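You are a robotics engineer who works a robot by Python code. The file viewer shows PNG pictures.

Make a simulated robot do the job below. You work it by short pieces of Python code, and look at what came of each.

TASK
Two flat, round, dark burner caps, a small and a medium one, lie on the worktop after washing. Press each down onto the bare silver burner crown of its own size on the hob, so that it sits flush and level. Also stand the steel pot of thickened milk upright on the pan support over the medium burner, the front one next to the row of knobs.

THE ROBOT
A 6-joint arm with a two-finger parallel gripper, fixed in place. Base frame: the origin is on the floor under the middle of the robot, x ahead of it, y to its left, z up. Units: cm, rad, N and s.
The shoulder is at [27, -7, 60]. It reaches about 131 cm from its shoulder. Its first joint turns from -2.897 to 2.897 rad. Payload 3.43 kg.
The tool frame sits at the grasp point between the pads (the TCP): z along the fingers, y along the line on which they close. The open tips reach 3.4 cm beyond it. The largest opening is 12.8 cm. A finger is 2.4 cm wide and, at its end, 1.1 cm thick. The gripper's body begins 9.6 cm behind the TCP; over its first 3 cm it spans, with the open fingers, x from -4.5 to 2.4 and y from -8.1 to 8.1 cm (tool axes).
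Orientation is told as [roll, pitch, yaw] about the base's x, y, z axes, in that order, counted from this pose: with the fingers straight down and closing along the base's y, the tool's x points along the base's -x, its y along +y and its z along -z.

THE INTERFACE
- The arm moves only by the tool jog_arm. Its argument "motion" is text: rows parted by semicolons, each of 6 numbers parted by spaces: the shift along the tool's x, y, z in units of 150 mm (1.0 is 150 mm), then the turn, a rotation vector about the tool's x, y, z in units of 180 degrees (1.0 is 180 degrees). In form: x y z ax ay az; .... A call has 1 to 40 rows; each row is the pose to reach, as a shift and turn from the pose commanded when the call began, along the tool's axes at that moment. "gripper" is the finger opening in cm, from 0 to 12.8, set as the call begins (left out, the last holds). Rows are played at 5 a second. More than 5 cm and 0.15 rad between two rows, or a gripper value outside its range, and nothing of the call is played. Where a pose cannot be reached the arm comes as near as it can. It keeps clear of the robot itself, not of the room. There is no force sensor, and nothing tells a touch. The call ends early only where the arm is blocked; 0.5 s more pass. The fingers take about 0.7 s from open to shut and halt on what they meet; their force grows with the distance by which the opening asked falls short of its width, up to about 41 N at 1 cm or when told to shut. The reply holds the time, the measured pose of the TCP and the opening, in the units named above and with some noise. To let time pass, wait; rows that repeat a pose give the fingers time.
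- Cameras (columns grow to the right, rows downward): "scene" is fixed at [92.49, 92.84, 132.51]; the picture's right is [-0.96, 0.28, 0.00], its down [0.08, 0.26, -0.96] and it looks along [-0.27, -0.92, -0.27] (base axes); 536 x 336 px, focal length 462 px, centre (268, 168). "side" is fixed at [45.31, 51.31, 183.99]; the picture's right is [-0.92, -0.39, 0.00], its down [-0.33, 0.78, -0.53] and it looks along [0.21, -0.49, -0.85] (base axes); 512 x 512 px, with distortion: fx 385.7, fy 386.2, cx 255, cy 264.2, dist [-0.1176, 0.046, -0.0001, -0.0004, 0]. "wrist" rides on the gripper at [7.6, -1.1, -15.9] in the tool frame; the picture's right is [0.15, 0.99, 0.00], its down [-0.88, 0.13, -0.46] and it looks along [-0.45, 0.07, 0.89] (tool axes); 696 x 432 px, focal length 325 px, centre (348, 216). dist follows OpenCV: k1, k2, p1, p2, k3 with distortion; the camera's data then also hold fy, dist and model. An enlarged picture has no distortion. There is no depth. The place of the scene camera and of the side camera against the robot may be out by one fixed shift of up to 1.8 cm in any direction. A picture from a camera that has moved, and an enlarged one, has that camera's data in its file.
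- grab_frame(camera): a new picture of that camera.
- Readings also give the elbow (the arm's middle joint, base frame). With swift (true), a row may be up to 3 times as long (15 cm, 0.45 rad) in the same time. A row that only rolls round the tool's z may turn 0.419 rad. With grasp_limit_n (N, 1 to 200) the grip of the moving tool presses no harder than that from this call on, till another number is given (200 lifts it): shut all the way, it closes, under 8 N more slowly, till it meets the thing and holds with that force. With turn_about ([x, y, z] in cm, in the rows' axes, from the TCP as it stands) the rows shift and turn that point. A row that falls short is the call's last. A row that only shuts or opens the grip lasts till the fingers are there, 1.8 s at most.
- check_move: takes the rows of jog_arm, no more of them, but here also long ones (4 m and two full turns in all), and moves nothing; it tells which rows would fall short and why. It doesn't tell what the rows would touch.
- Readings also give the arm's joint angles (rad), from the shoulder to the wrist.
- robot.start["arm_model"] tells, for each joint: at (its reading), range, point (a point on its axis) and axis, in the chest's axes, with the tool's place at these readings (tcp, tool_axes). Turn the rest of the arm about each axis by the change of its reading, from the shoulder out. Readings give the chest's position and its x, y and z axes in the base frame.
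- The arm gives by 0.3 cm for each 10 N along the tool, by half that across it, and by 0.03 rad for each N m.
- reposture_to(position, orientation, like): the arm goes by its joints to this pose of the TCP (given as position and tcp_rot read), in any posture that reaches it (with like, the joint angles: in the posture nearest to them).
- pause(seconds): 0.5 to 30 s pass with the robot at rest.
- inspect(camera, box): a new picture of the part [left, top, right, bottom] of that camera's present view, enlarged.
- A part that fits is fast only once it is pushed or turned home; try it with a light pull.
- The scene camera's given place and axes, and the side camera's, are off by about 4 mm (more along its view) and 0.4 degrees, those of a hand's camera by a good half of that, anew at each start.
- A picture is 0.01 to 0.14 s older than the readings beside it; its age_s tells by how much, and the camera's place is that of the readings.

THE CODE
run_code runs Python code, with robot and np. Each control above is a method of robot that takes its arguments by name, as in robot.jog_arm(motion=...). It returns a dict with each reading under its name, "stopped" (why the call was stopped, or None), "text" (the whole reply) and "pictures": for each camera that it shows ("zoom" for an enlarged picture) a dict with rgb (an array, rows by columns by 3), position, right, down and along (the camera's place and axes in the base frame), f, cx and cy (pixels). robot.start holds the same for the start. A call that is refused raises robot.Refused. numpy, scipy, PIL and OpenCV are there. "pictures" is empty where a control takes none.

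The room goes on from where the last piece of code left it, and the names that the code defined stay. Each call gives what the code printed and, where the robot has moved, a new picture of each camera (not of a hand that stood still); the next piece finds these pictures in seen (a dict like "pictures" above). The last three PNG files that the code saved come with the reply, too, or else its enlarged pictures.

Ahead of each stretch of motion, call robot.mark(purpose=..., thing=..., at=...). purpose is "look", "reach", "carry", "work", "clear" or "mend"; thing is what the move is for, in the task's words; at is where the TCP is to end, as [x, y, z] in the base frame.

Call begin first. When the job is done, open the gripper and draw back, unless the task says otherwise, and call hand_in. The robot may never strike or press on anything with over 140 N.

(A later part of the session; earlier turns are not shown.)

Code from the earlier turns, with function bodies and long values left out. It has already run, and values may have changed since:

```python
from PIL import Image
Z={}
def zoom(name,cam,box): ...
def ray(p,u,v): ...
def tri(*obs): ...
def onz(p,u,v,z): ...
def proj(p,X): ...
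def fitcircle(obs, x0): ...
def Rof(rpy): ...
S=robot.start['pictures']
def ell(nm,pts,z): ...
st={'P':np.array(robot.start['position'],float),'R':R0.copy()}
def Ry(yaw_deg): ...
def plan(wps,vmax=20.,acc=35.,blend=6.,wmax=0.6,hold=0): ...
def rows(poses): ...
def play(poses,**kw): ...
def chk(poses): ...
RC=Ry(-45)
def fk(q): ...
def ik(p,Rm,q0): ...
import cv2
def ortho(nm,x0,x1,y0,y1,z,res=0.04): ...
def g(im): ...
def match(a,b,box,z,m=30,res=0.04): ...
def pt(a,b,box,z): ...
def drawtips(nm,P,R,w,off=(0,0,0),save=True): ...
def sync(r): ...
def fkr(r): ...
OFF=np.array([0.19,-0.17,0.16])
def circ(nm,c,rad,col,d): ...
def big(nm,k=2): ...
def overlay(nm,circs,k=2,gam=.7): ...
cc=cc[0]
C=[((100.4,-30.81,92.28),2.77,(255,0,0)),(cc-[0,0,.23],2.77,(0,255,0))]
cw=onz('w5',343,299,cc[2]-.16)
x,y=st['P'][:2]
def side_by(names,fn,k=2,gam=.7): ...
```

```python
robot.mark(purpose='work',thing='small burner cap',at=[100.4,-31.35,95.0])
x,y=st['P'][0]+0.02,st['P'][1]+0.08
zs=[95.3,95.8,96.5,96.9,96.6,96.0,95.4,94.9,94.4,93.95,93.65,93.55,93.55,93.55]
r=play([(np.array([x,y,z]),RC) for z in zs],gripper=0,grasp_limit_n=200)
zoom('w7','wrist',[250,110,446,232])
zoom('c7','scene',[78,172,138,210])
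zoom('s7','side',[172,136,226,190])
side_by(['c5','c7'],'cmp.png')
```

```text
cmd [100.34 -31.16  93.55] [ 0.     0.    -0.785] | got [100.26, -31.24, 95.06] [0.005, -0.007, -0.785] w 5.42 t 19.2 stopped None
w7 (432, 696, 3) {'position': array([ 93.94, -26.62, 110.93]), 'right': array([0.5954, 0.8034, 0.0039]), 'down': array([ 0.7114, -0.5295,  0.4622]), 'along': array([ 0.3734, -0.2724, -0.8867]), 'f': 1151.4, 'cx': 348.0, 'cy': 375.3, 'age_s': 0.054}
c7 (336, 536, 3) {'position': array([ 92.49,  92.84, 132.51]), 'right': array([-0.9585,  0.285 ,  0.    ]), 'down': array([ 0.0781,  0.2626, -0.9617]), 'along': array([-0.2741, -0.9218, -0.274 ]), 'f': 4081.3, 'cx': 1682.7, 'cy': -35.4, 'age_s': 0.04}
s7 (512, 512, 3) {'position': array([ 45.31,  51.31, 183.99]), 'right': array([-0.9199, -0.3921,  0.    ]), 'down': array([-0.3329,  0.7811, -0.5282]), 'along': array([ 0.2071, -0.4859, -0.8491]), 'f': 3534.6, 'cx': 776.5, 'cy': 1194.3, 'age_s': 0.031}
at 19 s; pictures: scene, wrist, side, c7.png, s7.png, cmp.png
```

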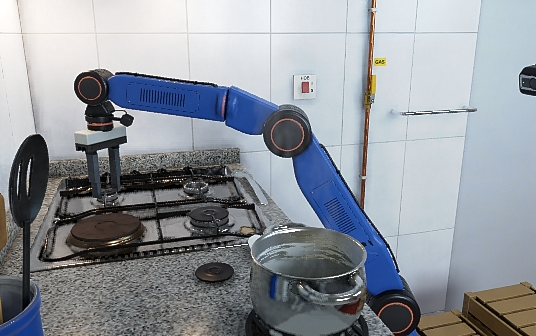

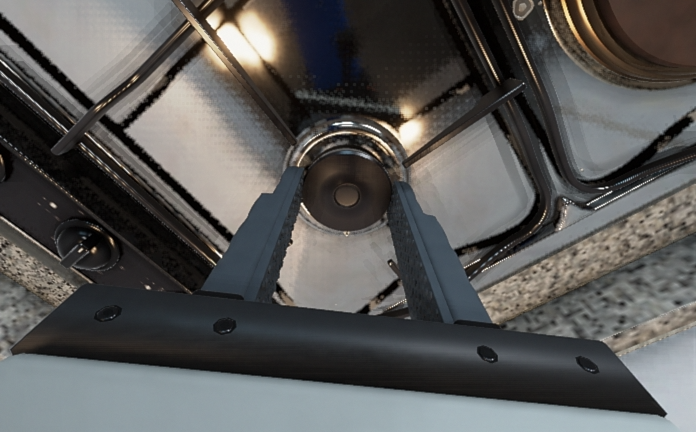

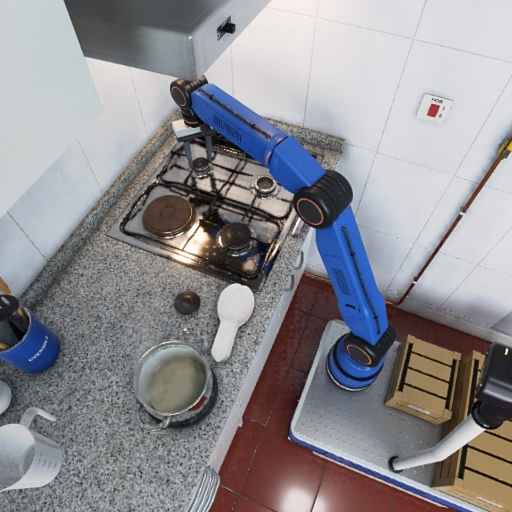

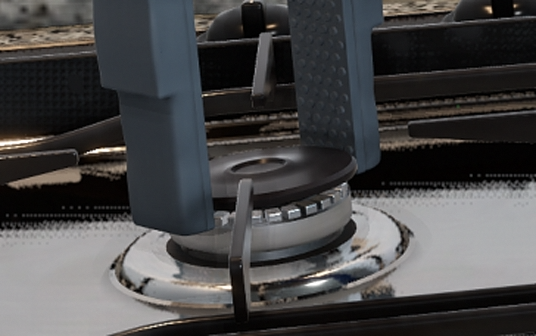

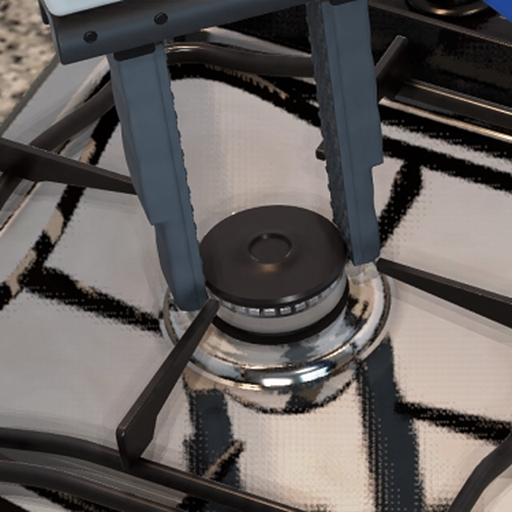

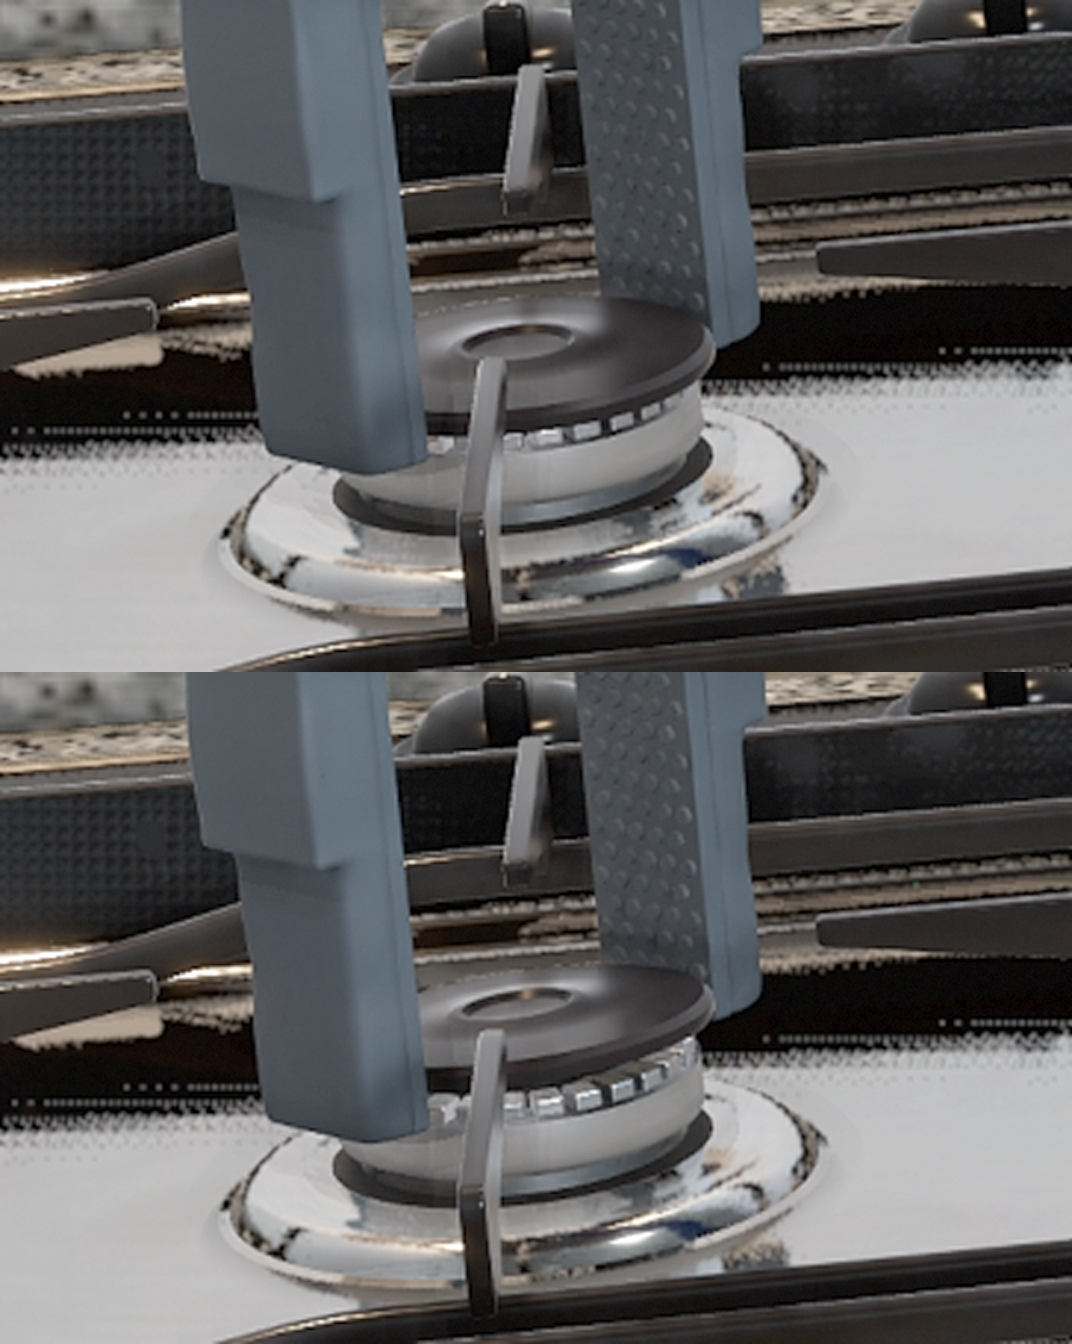

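```python
def shift(a,b,box,m=25):
    A=cv2.cvtColor(Z[a]['rgb'],cv2.COLOR_RGB2GRAY).astype(np.float32);B=cv2.cvtColor(Z[b]['rgb'],cv2.COLOR_RGB2GRAY).astype(np.float32)
    A=cv2.GaussianBlur(A,(0,0),1)-cv2.GaussianBlur(A,(0,0),6);B=cv2.GaussianBlur(B,(0,0),1)-cv2.GaussianBlur(B,(0,0),6)
    l,t,r_,b_=box;c=cv2.matchTemplate(B[t-m:b_+m,l-m:r_+m],A[t:b_,l:r_],cv2.TM_CCOEFF_NORMED)
    _,mx,_,(i,j)=cv2.minMaxLoc(c)
    f=lambda a,b,c:(a-c)/(2*(a-2*b+c))
    return np.array([i-m+f(c[j,i-1],c[j,i],c[j,i+1]),j-m+f(c[j-1,i],c[j,i],c[j+1,i])]).round(2),round(mx,2)
print('c finger',shift('c5','c7',(120,190,215,240)),shift('c5','c7',(345,130,390,178)))
print('s finger',shift('s5','s7',(150,230,205,312)),shift('s5','s7',(345,200,388,262)))
print('w tips',shift('w5','w7',(135,70,185,125)),shift('w5','w7',(540,160,600,205)))
print('w tips 6',shift('w5','w6',(135,70,185,125)),shift('w5','w6',(540,160,600,205)))
side_by(['w5','w7'],'cmp.png',k=1.6)
```

```text
c finger (array([ 0.86, -1.6 ], dtype=float32), 0.9) (array([ 0.56, -0.49], dtype=float32), 0.79)
s finger (array([-0.99,  0.76], dtype=float32), 0.92) (array([-0.87,  0.5 ], dtype=float32), 0.96)
w tips (array([-6.43,  6.6 ], dtype=float32), 0.88) (array([-7.4,  5.7], dtype=float32), 0.96)
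w tips 6 (array([-1.2 , -3.43], dtype=float32), 0.93) (array([-7.59, -4.97], dtype=float32), 0.97)
at 19 s; pictures: cmp.png
```

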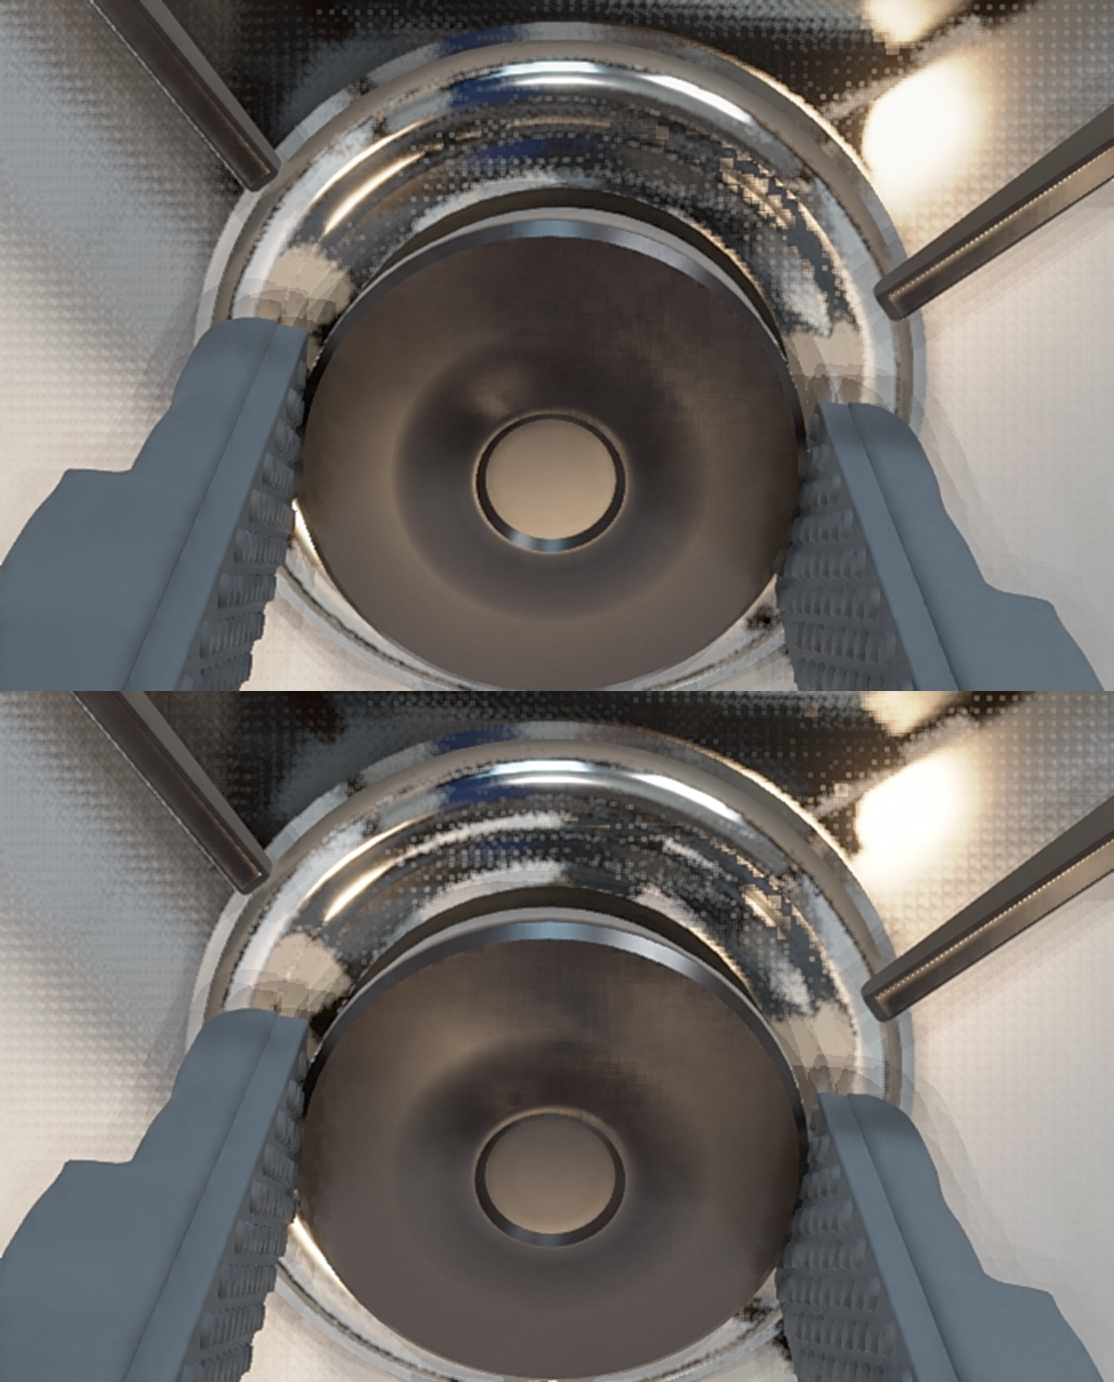

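```python
robot.mark(purpose='mend',thing='small burner cap',at=[100.36,-31.45,95.0])
pts=[(100.34,-31.16,94.2),(100.34,-31.18,94.75),(100.36,-31.28,94.8),(100.38,-31.4,94.75),(100.36,-31.36,94.5),(100.35,-31.3,94.05),(100.35,-31.28,93.7),(100.35,-31.28,93.55),(100.35,-31.28,93.55)]
r=play([(np.array(p),RC) for p in pts])
zoom('w8','wrist',[250,110,446,232])
zoom('c8','scene',[78,172,138,210])
zoom('s8','side',[172,136,226,190])
side_by(['c5','c8'],'cmp.png')
print('c finger',shift('c5','c8',(120,190,215,240)),'cap',shift('c5','c8',(225,152,300,178)))
print('w tips',shift('w5','w8',(135,70,185,125)),shift('w5','w8',(540,160,600,205)))
```

```text
cmd [100.35 -31.28  93.55] [ 0.     0.    -0.785] | got [100.35, -31.35, 95.01] [-0.005, -0.007, -0.785] w 5.42 t 21.1 stopped None
w8 (432, 696, 3) {'position': array([ 94.16, -26.76, 110.7 ]), 'right': array([ 0.5963,  0.8027, -0.0039]), 'down': array([ 0.7138, -0.5281,  0.46  ]), 'along': array([ 0.3672, -0.2771, -0.8879]), 'f': 1151.4, 'cx': 348.0, 'cy': 375.3, 'age_s': 0.05}
c8 (336, 536, 3) {'position': array([ 92.49,  92.84, 132.51]), 'right': array([-0.9585,  0.285 ,  0.    ]), 'down': array([ 0.0781,  0.2626, -0.9617]), 'along': array([-0.2741, -0.9218, -0.274 ]), 'f': 4081.3, 'cx': 1682.7, 'cy': -35.4, 'age_s': 0.036}
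s8 (512, 512, 3) {'position': array([ 45.31,  51.31, 183.99]), 'right': array([-0.9199, -0.3921,  0.    ]), 'down': array([-0.3329,  0.7811, -0.5282]), 'along': array([ 0.2071, -0.4859, -0.8491]), 'f': 3534.6, 'cx': 776.5, 'cy': 1194.3, 'age_s': 0.027}
c finger (array([-1.78,  3.85], dtype=float32), 0.77) cap (array([-0.62,  0.17], dtype=float32), 0.99)
w tips (array([-3.01,  1.81], dtype=float32), 0.94) (array([0.56, 2.63], dtype=float32), 0.97)
at 21 s; pictures: scene, wrist, side, c8.png, s8.png, cmp.png
```

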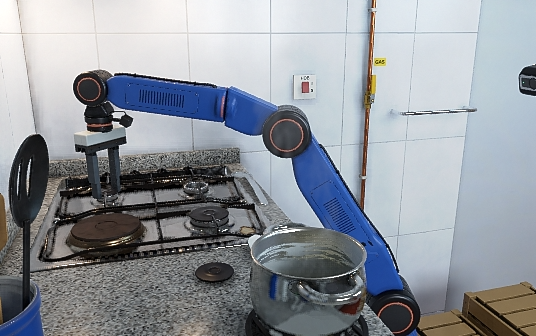

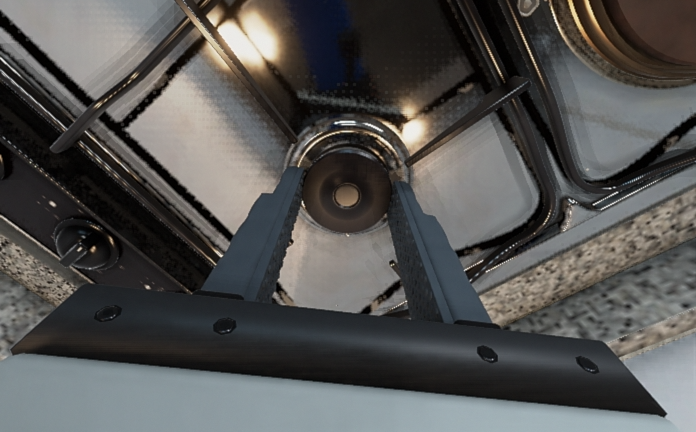

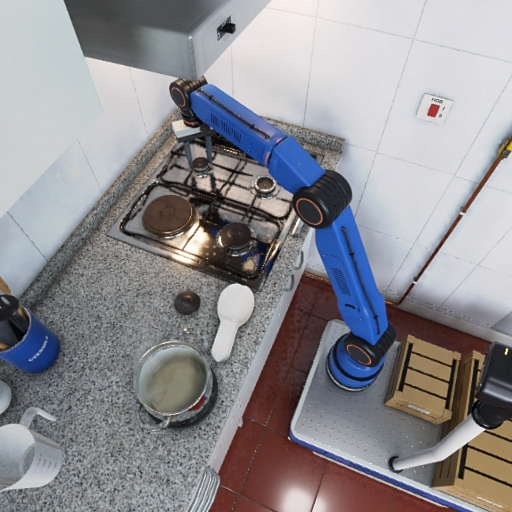

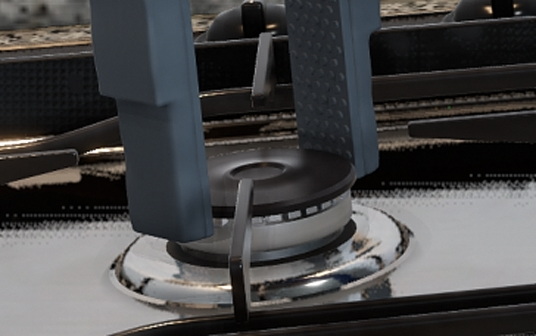

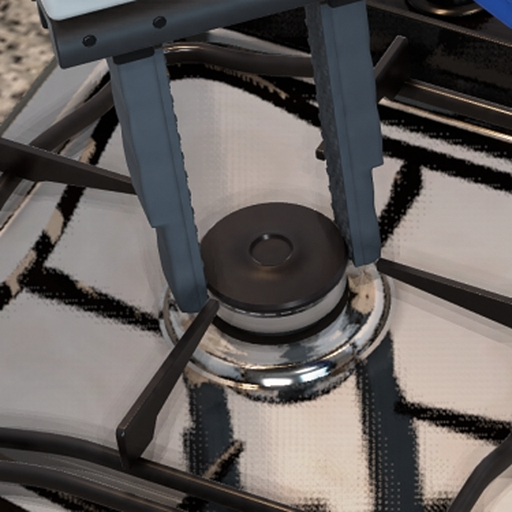

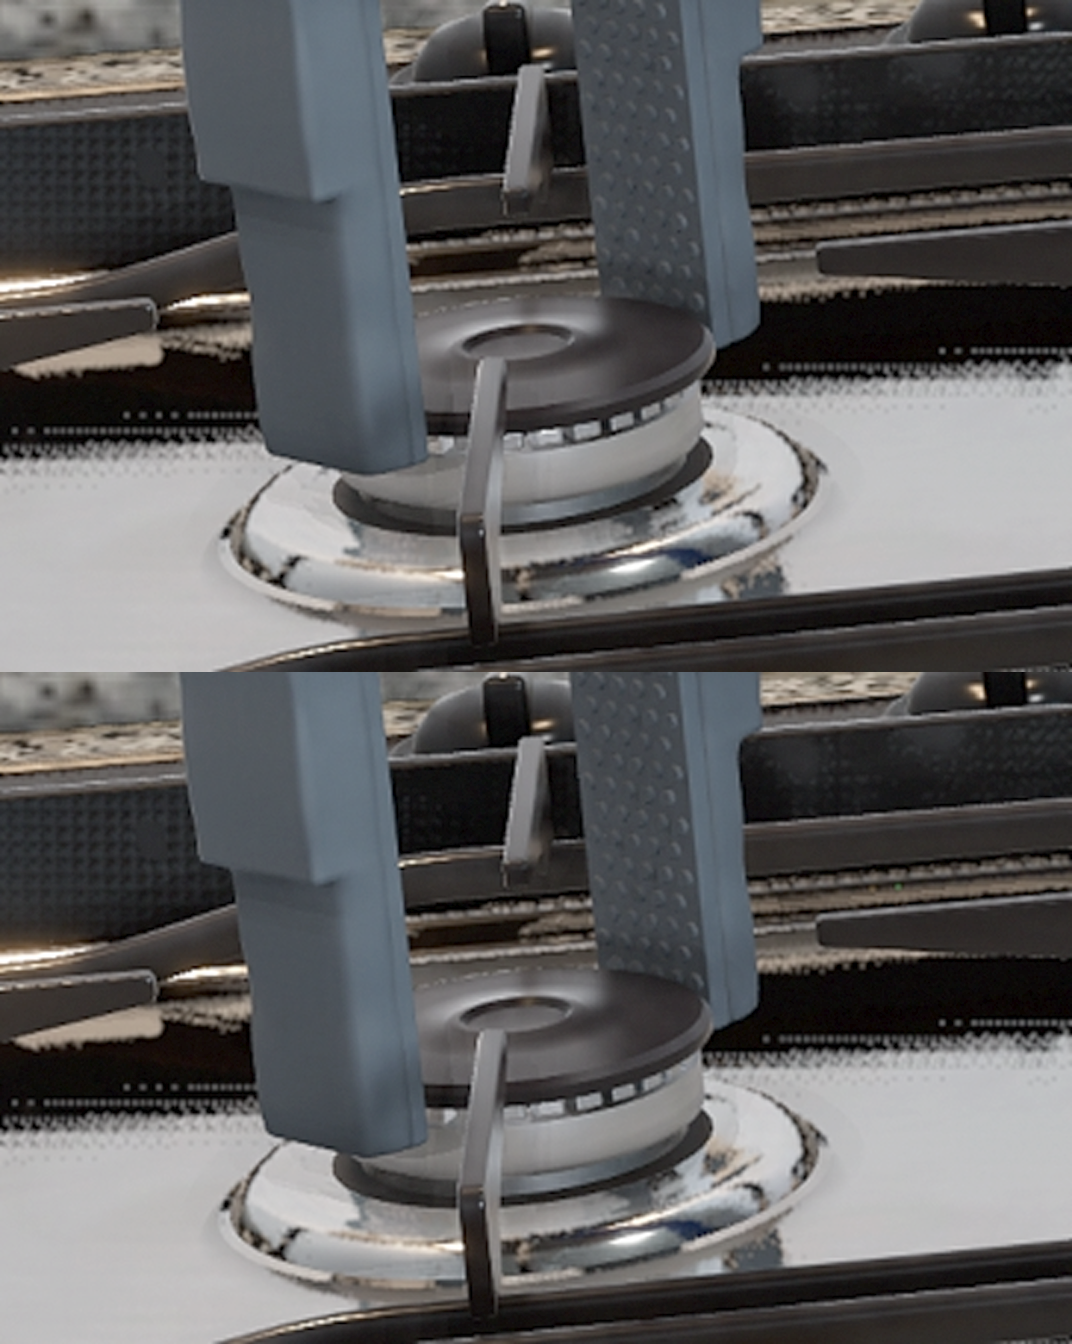

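```python
robot.mark(purpose='work',thing='small burner cap',at=[100.4,-31.4,95.2])
x,y=100.33,-31.27
r=play([(np.array([x,y,z]),RC) for z in (94.0,94.45,94.72)])
r=play([(np.array([x,y,z]),RC) for z in (94.72,94.72,94.72,94.87,95.02)],gripper=0,grasp_limit_n=1)
zoom('c9','scene',[78,172,138,210])
side_by(['c8','c9'],'cmp.png')
print('c finger',shift('c8','c9',(120,190,215,240)),'cap',shift('c8','c9',(225,152,300,178)))
```

```text
cmd [100.33 -31.27  94.72] [ 0.     0.    -0.785] | got [100.44, -31.51, 95.01] [-0.003, -0.001, -0.787] w 5.42 t 22.2 stopped None
cmd [100.33 -31.27  95.02] [ 0.     0.    -0.785] | got [100.42, -31.38, 95.22] [-0.003, 0.0, -0.785] w 5.51 t 23.7 stopped None
c9 (336, 536, 3) {'position': array([ 92.49,  92.84, 132.51]), 'right': array([-0.9585,  0.285 ,  0.    ]), 'down': array([ 0.0781,  0.2626, -0.9617]), 'along': array([-0.2741, -0.9218, -0.274 ]), 'f': 4081.3, 'cx': 1682.7, 'cy': -35.4, 'age_s': 0.047}
c finger (array([-3.84, -6.9 ], dtype=float32), 0.77) cap (array([-2.85, -7.17], dtype=float32), 0.98)
at 24 s; pictures: scene, wrist, side, c9.png, cmp.png
```

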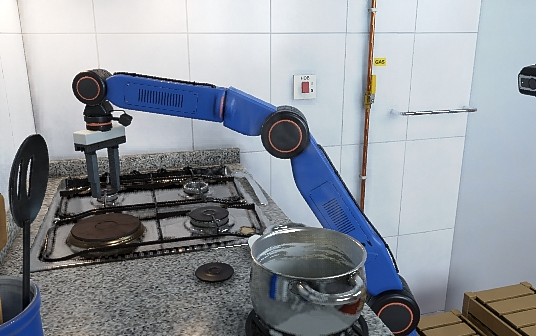

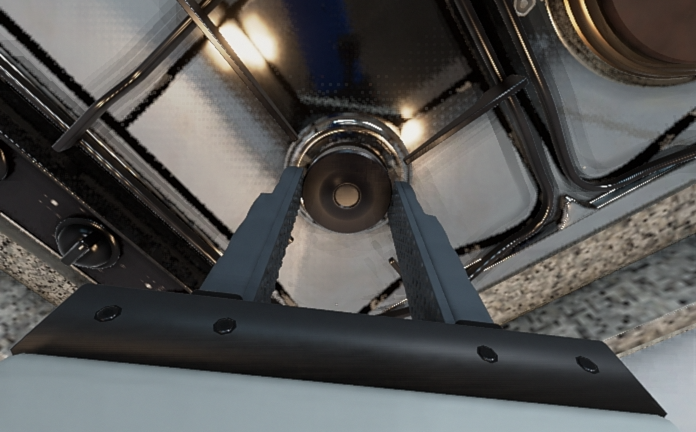

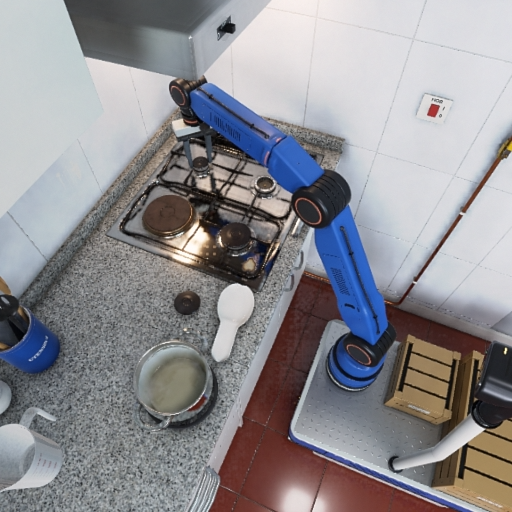

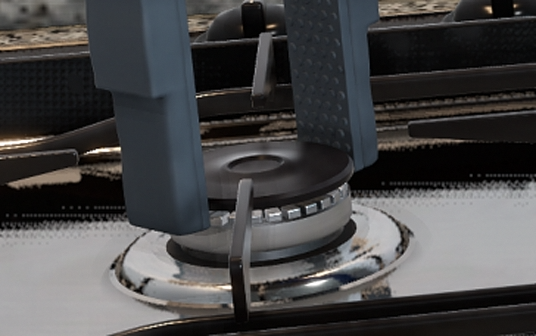

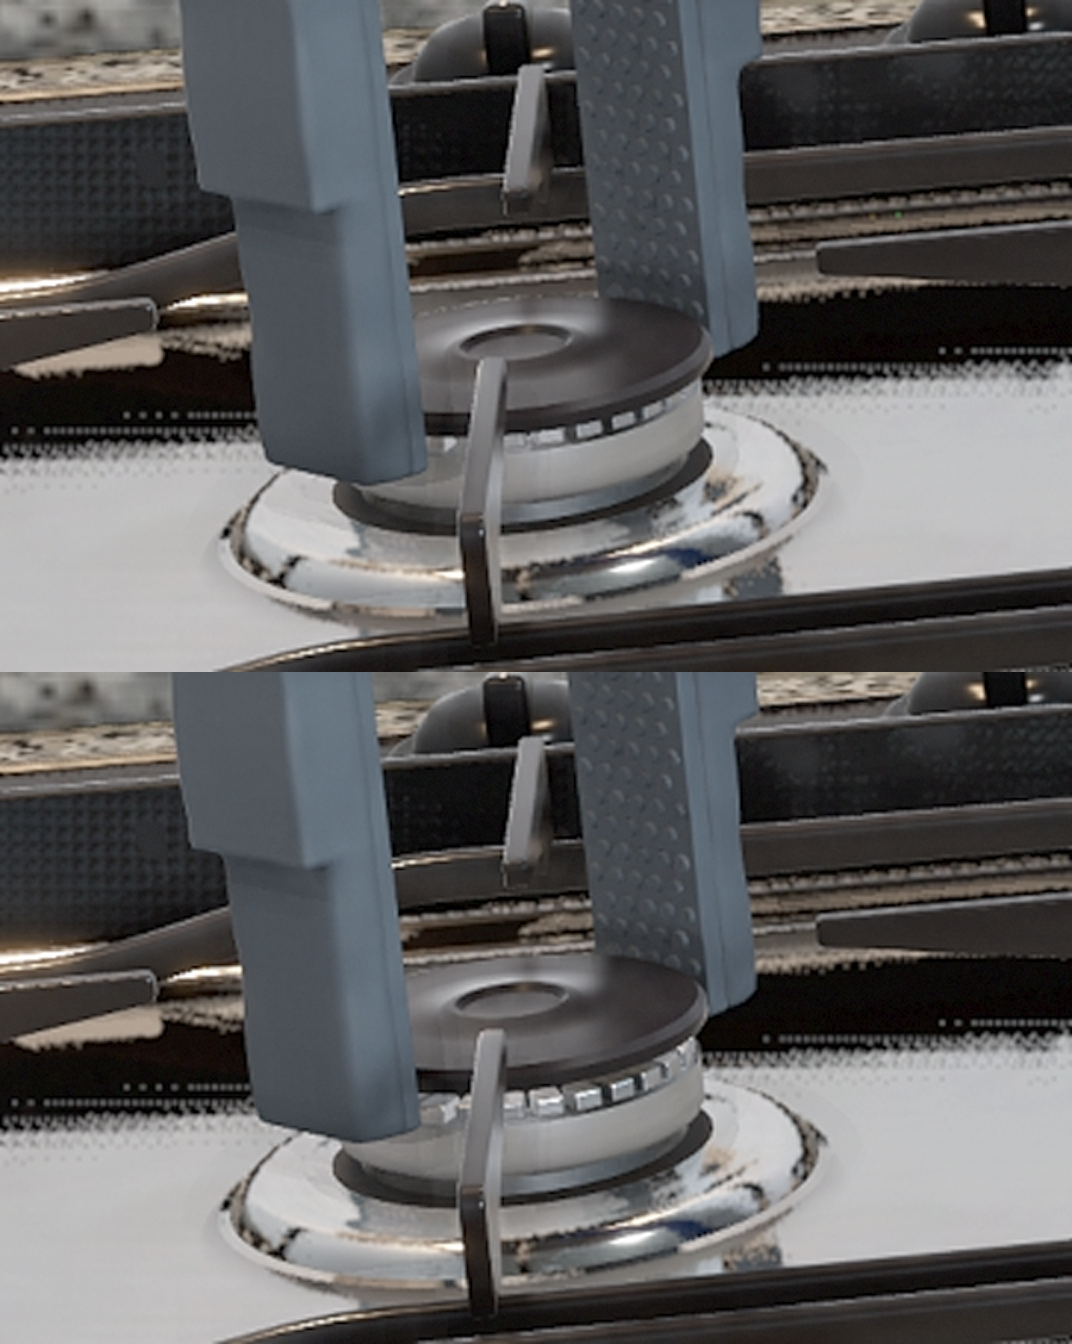

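```python
zoom('w9','wrist',[250,110,446,232]);zoom('s9','side',[172,136,226,190])
a=shift('w5','w9',(135,70,185,125))[0];b=shift('w5','w9',(540,160,600,205))[0];c=shift('w5','w9',(285,245,405,355))[0]
print(a,b,c)
cz=92.76+0.23
print(onz('w9',343+c[0],299+c[1],cz).round(2),onz('w9',170+a[0],112+a[1],93.8).round(2),onz('w9',555+b[0],189+b[1],93.8).round(2))
sc=shift('s5','s9',(240,225,302,275))[0];cs=shift('c5','c9',(225,152,300,178))[0]
print(tri(('c9',258+cs[0],170+cs[1]),('s9',271+sc[0],249+sc[1])))
```

```text
w9 (432, 696, 3) {'position': array([ 94.21, -26.86, 111.08]), 'right': array([ 0.5965,  0.8026, -0.0023]), 'down': array([ 0.716 , -0.5309,  0.4533]), 'along': array([ 0.3626, -0.272 , -0.8914]), 'f': 1151.4, 'cx': 348.0, 'cy': 375.3, 'age_s': 0.027}
s9 (512, 512, 3) {'position': array([ 45.31,  51.31, 183.99]), 'right': array([-0.9199, -0.3921,  0.    ]), 'down': array([-0.3329,  0.7811, -0.5282]), 'along': array([ 0.2071, -0.4859, -0.8491]), 'f': 3534.6, 'cx': 776.5, 'cy': 1194.3, 'age_s': 0.038}
[-1.61 -4.9 ] [-3.39 -6.15] [-0.19  3.5 ]
[100.4  -31.62  92.99] [ 95.99 -31.6   93.8 ] [100.43 -27.6   93.8 ]
(array([100.45, -30.9 ,  93.15]), [0.03, 0.03])
at 24 s; pictures: w9.png, s9.png
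```

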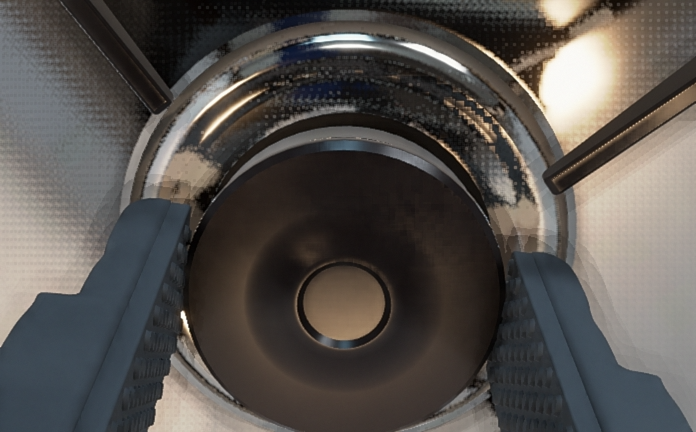

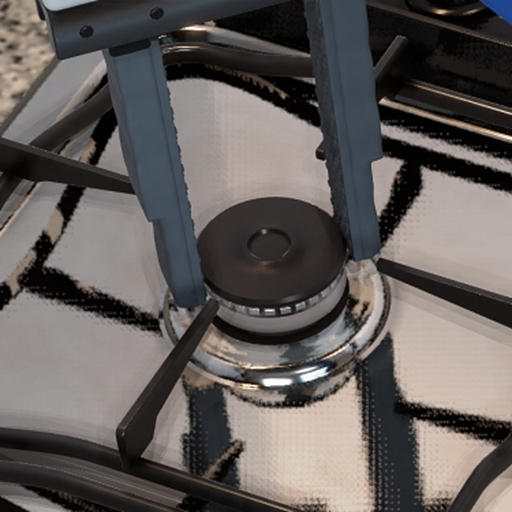

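```python
robot.mark(purpose='work',thing='small burner cap',at=[100.4,-31.4,95.0])
x,y=100.34,-31.29
zs=[95.1,95.6,96.3,96.7,96.5,95.9,95.35,94.95,94.65,94.45]
r=play([(np.array([x,y,z]),RC) for z in zs],gripper=0,grasp_limit_n=25)
zoom('c10','scene',[78,172,138,210]);zoom('s10','side',[172,136,226,190])
side_by(['c8','c10'],'cmp.png')
print('c finger',shift('c8','c10',(120,190,215,240)),'cap',shift('c8','c10',(225,152,300,178)),shift('s8','s10',(240,225,302,275)))
```

```text
cmd [100.34 -31.29  94.45] [ 0.     0.    -0.785] | got [100.43, -31.42, 94.94] [-0.003, 0.002, -0.785] w 5.44 t 26.1 stopped None
c10 (336, 536, 3) {'position': array([ 92.49,  92.84, 132.51]), 'right': array([-0.9585,  0.285 ,  0.    ]), 'down': array([ 0.0781,  0.2626, -0.9617]), 'along': array([-0.2741, -0.9218, -0.274 ]), 'f': 4081.3, 'cx': 1682.7, 'cy': -35.4, 'age_s': 0.025}
s10 (512, 512, 3) {'position': array([ 45.31,  51.31, 183.99]), 'right': array([-0.9199, -0.3921,  0.    ]), 'down': array([-0.3329,  0.7811, -0.5282]), 'along': array([ 0.2071, -0.4859, -0.8491]), 'f': 3534.6, 'cx': 776.5, 'cy': 1194.3, 'age_s': 0.049}
c finger (array([-2.83,  0.69], dtype=float32), 0.93) cap (array([-2.62,  0.14], dtype=float32), 0.99) (array([-2.01, -0.74], dtype=float32), 0.97)
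at 26 s; pictures: scene, wrist, side, c10.png, s10.png, cmp.png
```

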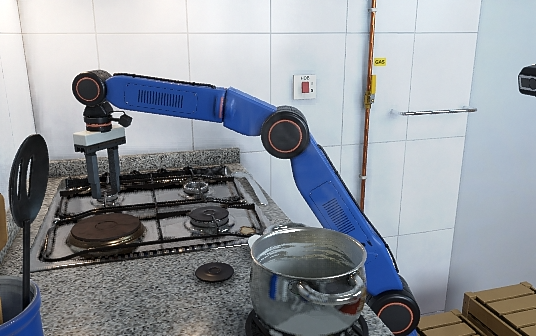

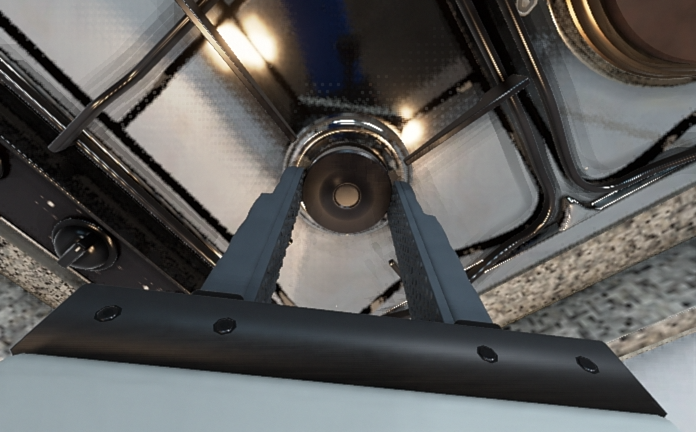

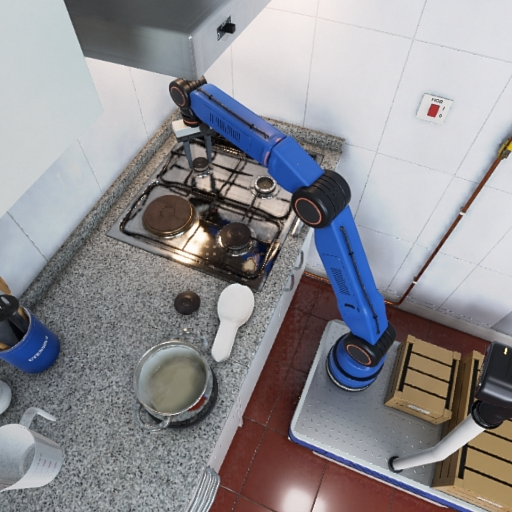

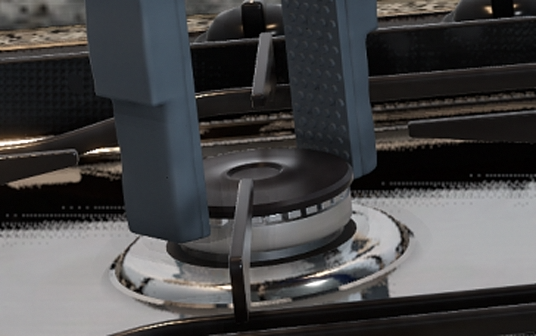

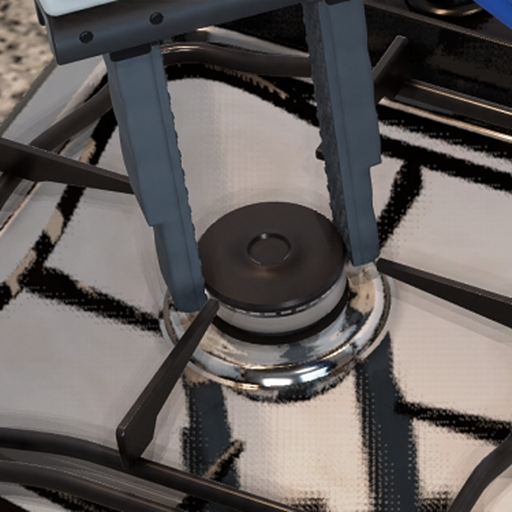

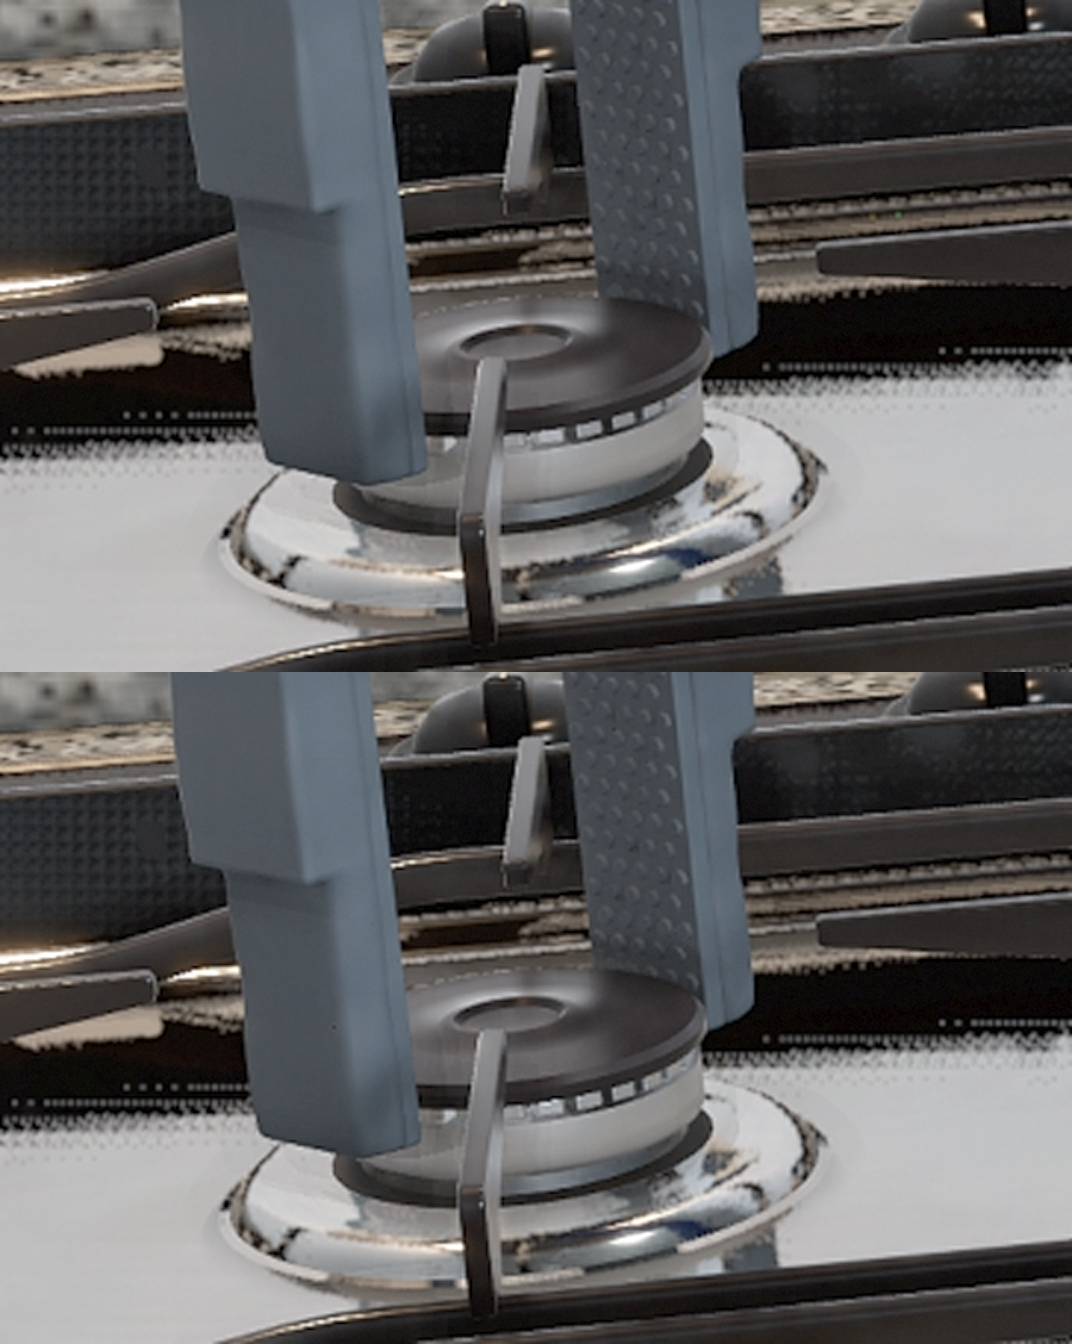

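```python
robot.mark(purpose='work',thing='small burner cap',at=[100.4,-31.4,95.85])
x,y=100.33,-31.28
r=play([(np.array([x,y,z]),RC) for z in (94.75,94.8,94.85,95.6,96.5,96.9)],gripper=7.0,grasp_limit_n=200)
r=play([(np.array([x,y,z]),RC) for z in (96.95,96.9,96.7,96.35,95.95,95.5,95.0,94.55,94.35,94.35)],gripper=0)
zoom('c11','scene',[78,172,138,210]);zoom('s11','side',[172,136,226,190])
```

```text
cmd [100.33 -31.28  96.9 ] [ 0.     0.    -0.785] | got [100.36, -31.52, 97.22] [-0.003, 0.002, -0.785] w 6.97 t 27.6 stopped None
cmd [100.33 -31.28  94.35] [ 0.     0.    -0.785] | got [100.34, -31.57, 95.83] [0.003, -0.001, -0.786] w 0.0 t 30.6 stopped None
c11 (336, 536, 3) {'position': array([ 92.49,  92.84, 132.51]), 'right': array([-0.9585,  0.285 ,  0.    ]), 'down': array([ 0.0781,  0.2626, -0.9617]), 'along': array([-0.2741, -0.9218, -0.274 ]), 'f': 4081.3, 'cx': 1682.7, 'cy': -35.4, 'age_s': 0.048}
s11 (512, 512, 3) {'position': array([ 45.31,  51.31, 183.99]), 'right': array([-0.9199, -0.3921,  0.    ]), 'down': array([-0.3329,  0.7811, -0.5282]), 'along': array([ 0.2071, -0.4859, -0.8491]), 'f': 3534.6, 'cx': 776.5, 'cy': 1194.3, 'age_s': 0.039}
at 31 s; pictures: scene, wrist, side, c11.png, s11.png
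```

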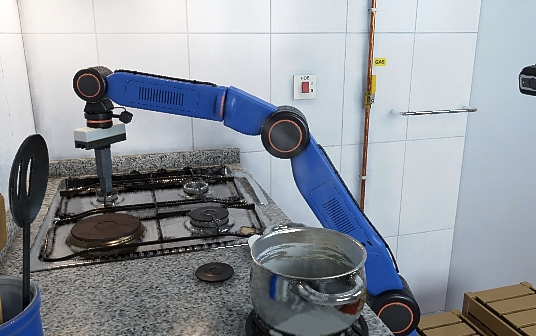

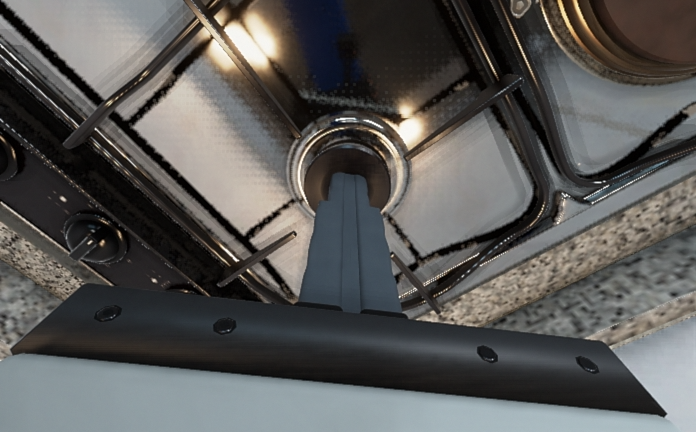

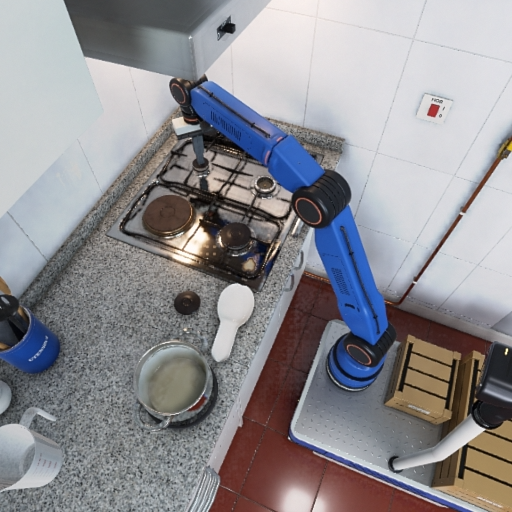

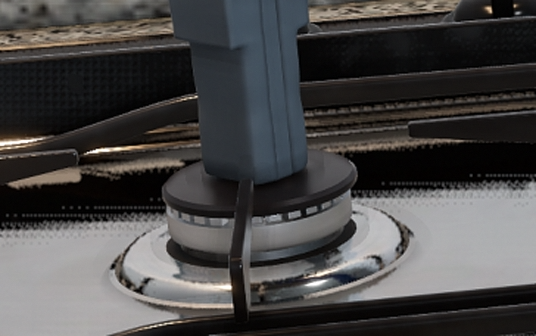

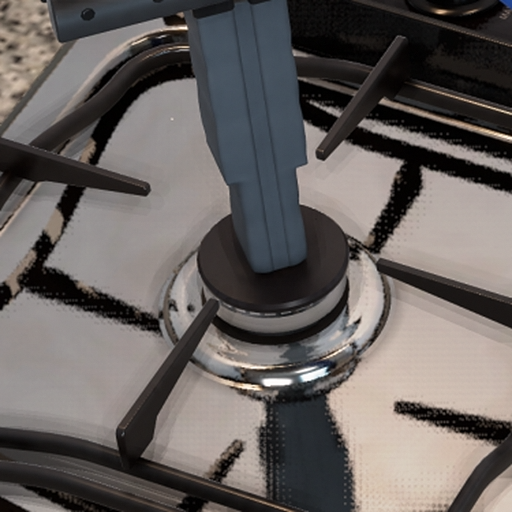

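```python
print('spoon rest edge',onz(S['side'],219,305,91.5).round(1),onz(S['side'],222,292,91.5).round(1))
robot.mark(purpose='clear',thing='small burner cap',at=[100.3,-31.3,98.7])
r=play(plan([((100.33,-31.28,98.5),RC)],vmax=10,acc=35))
robot.mark(purpose='reach',thing='medium burner cap',at=[79.9,16.5,93.5])
ps=plan([((98.5,-27,102),RC,4),((79.88,16.52,102),RC,5),((79.88,16.52,93.55),RC)],acc=30)
r=play(ps,gripper=9.8)
zoom('w12','wrist',[250,125,446,247])
zoom('c12','scene',[177,245,252,292])
zoom('s12','side',[152,268,217,333])
zoom('c_smallcap','scene',[78,172,138,210])
P2=np.array(r['position']);R2=Rof(r['tcp_rot'])
for nm in ['c12','s12']:
    overlay(nm,[((80.08,16.34,90.8),3.57,(0,255,0)),((80.08,16.34,90.42),3.57,(255,255,0))])
    Z[nm+'B']['rgb']=np.array(Image.open(nm+'B.png'));drawtips(nm+'B',P2,R2,r['grip_width'],OFF)
```

```text
spoon rest edge [71.7 13.9 91.5] [72.6 10.  91.5]
cmd [100.33 -31.28  98.5 ] [ 0.     0.    -0.785] | got [100.42, -31.46, 98.77] [-0.001, 0.002, -0.785] w 0.0 t 31.8 stopped None
cmd [79.88 16.52 93.55] [ 0.     0.    -0.785] | got [80.19, 16.36, 93.53] [-0.003, 0.001, -0.785] w 9.78 t 36.7 stopped None
w12 (432, 696, 3) {'position': array([ 74.06,  21.13, 109.47]), 'right': array([ 0.5965,  0.8026, -0.0027]), 'down': array([ 0.7157, -0.5305,  0.4542]), 'along': array([ 0.3632, -0.2729, -0.8909]), 'f': 1151.4, 'cx': 348.0, 'cy': 322.2, 'age_s': 0.049}
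c12 (336, 536, 3) {'position': array([ 92.49,  92.84, 132.51]), 'right': array([-0.9585,  0.285 ,  0.    ]), 'down': array([ 0.0781,  0.2626, -0.9617]), 'along': array([-0.2741, -0.9218, -0.274 ]), 'f': 3298.7, 'cx': 650.3, 'cy': -550.2, 'age_s': 0.035}
s12 (512, 512, 3) {'position': array([ 45.31,  51.31, 183.99]), 'right': array([-0.9199, -0.3921,  0.    ]), 'down': array([-0.3329,  0.7811, -0.5282]), 'along': array([ 0.2071, -0.4859, -0.8491]), 'f': 2985.4, 'cx': 806.6, 'cy': -28.1, 'age_s': 0.026}
c_smallcap (336, 536, 3) {'position': array([ 92.49,  92.84, 132.51]), 'right': array([-0.9585,  0.285 ,  0.    ]), 'down': array([ 0.0781,  0.2626, -0.9617]), 'along': array([-0.2741, -0.9218, -0.274 ]), 'f': 4081.3, 'cx': 1682.7, 'cy': -35.4, 'age_s': 0.035}
at 37 s; pictures: scene, wrist, side, c_smallcap.png, c12B.png, s12B.png
```

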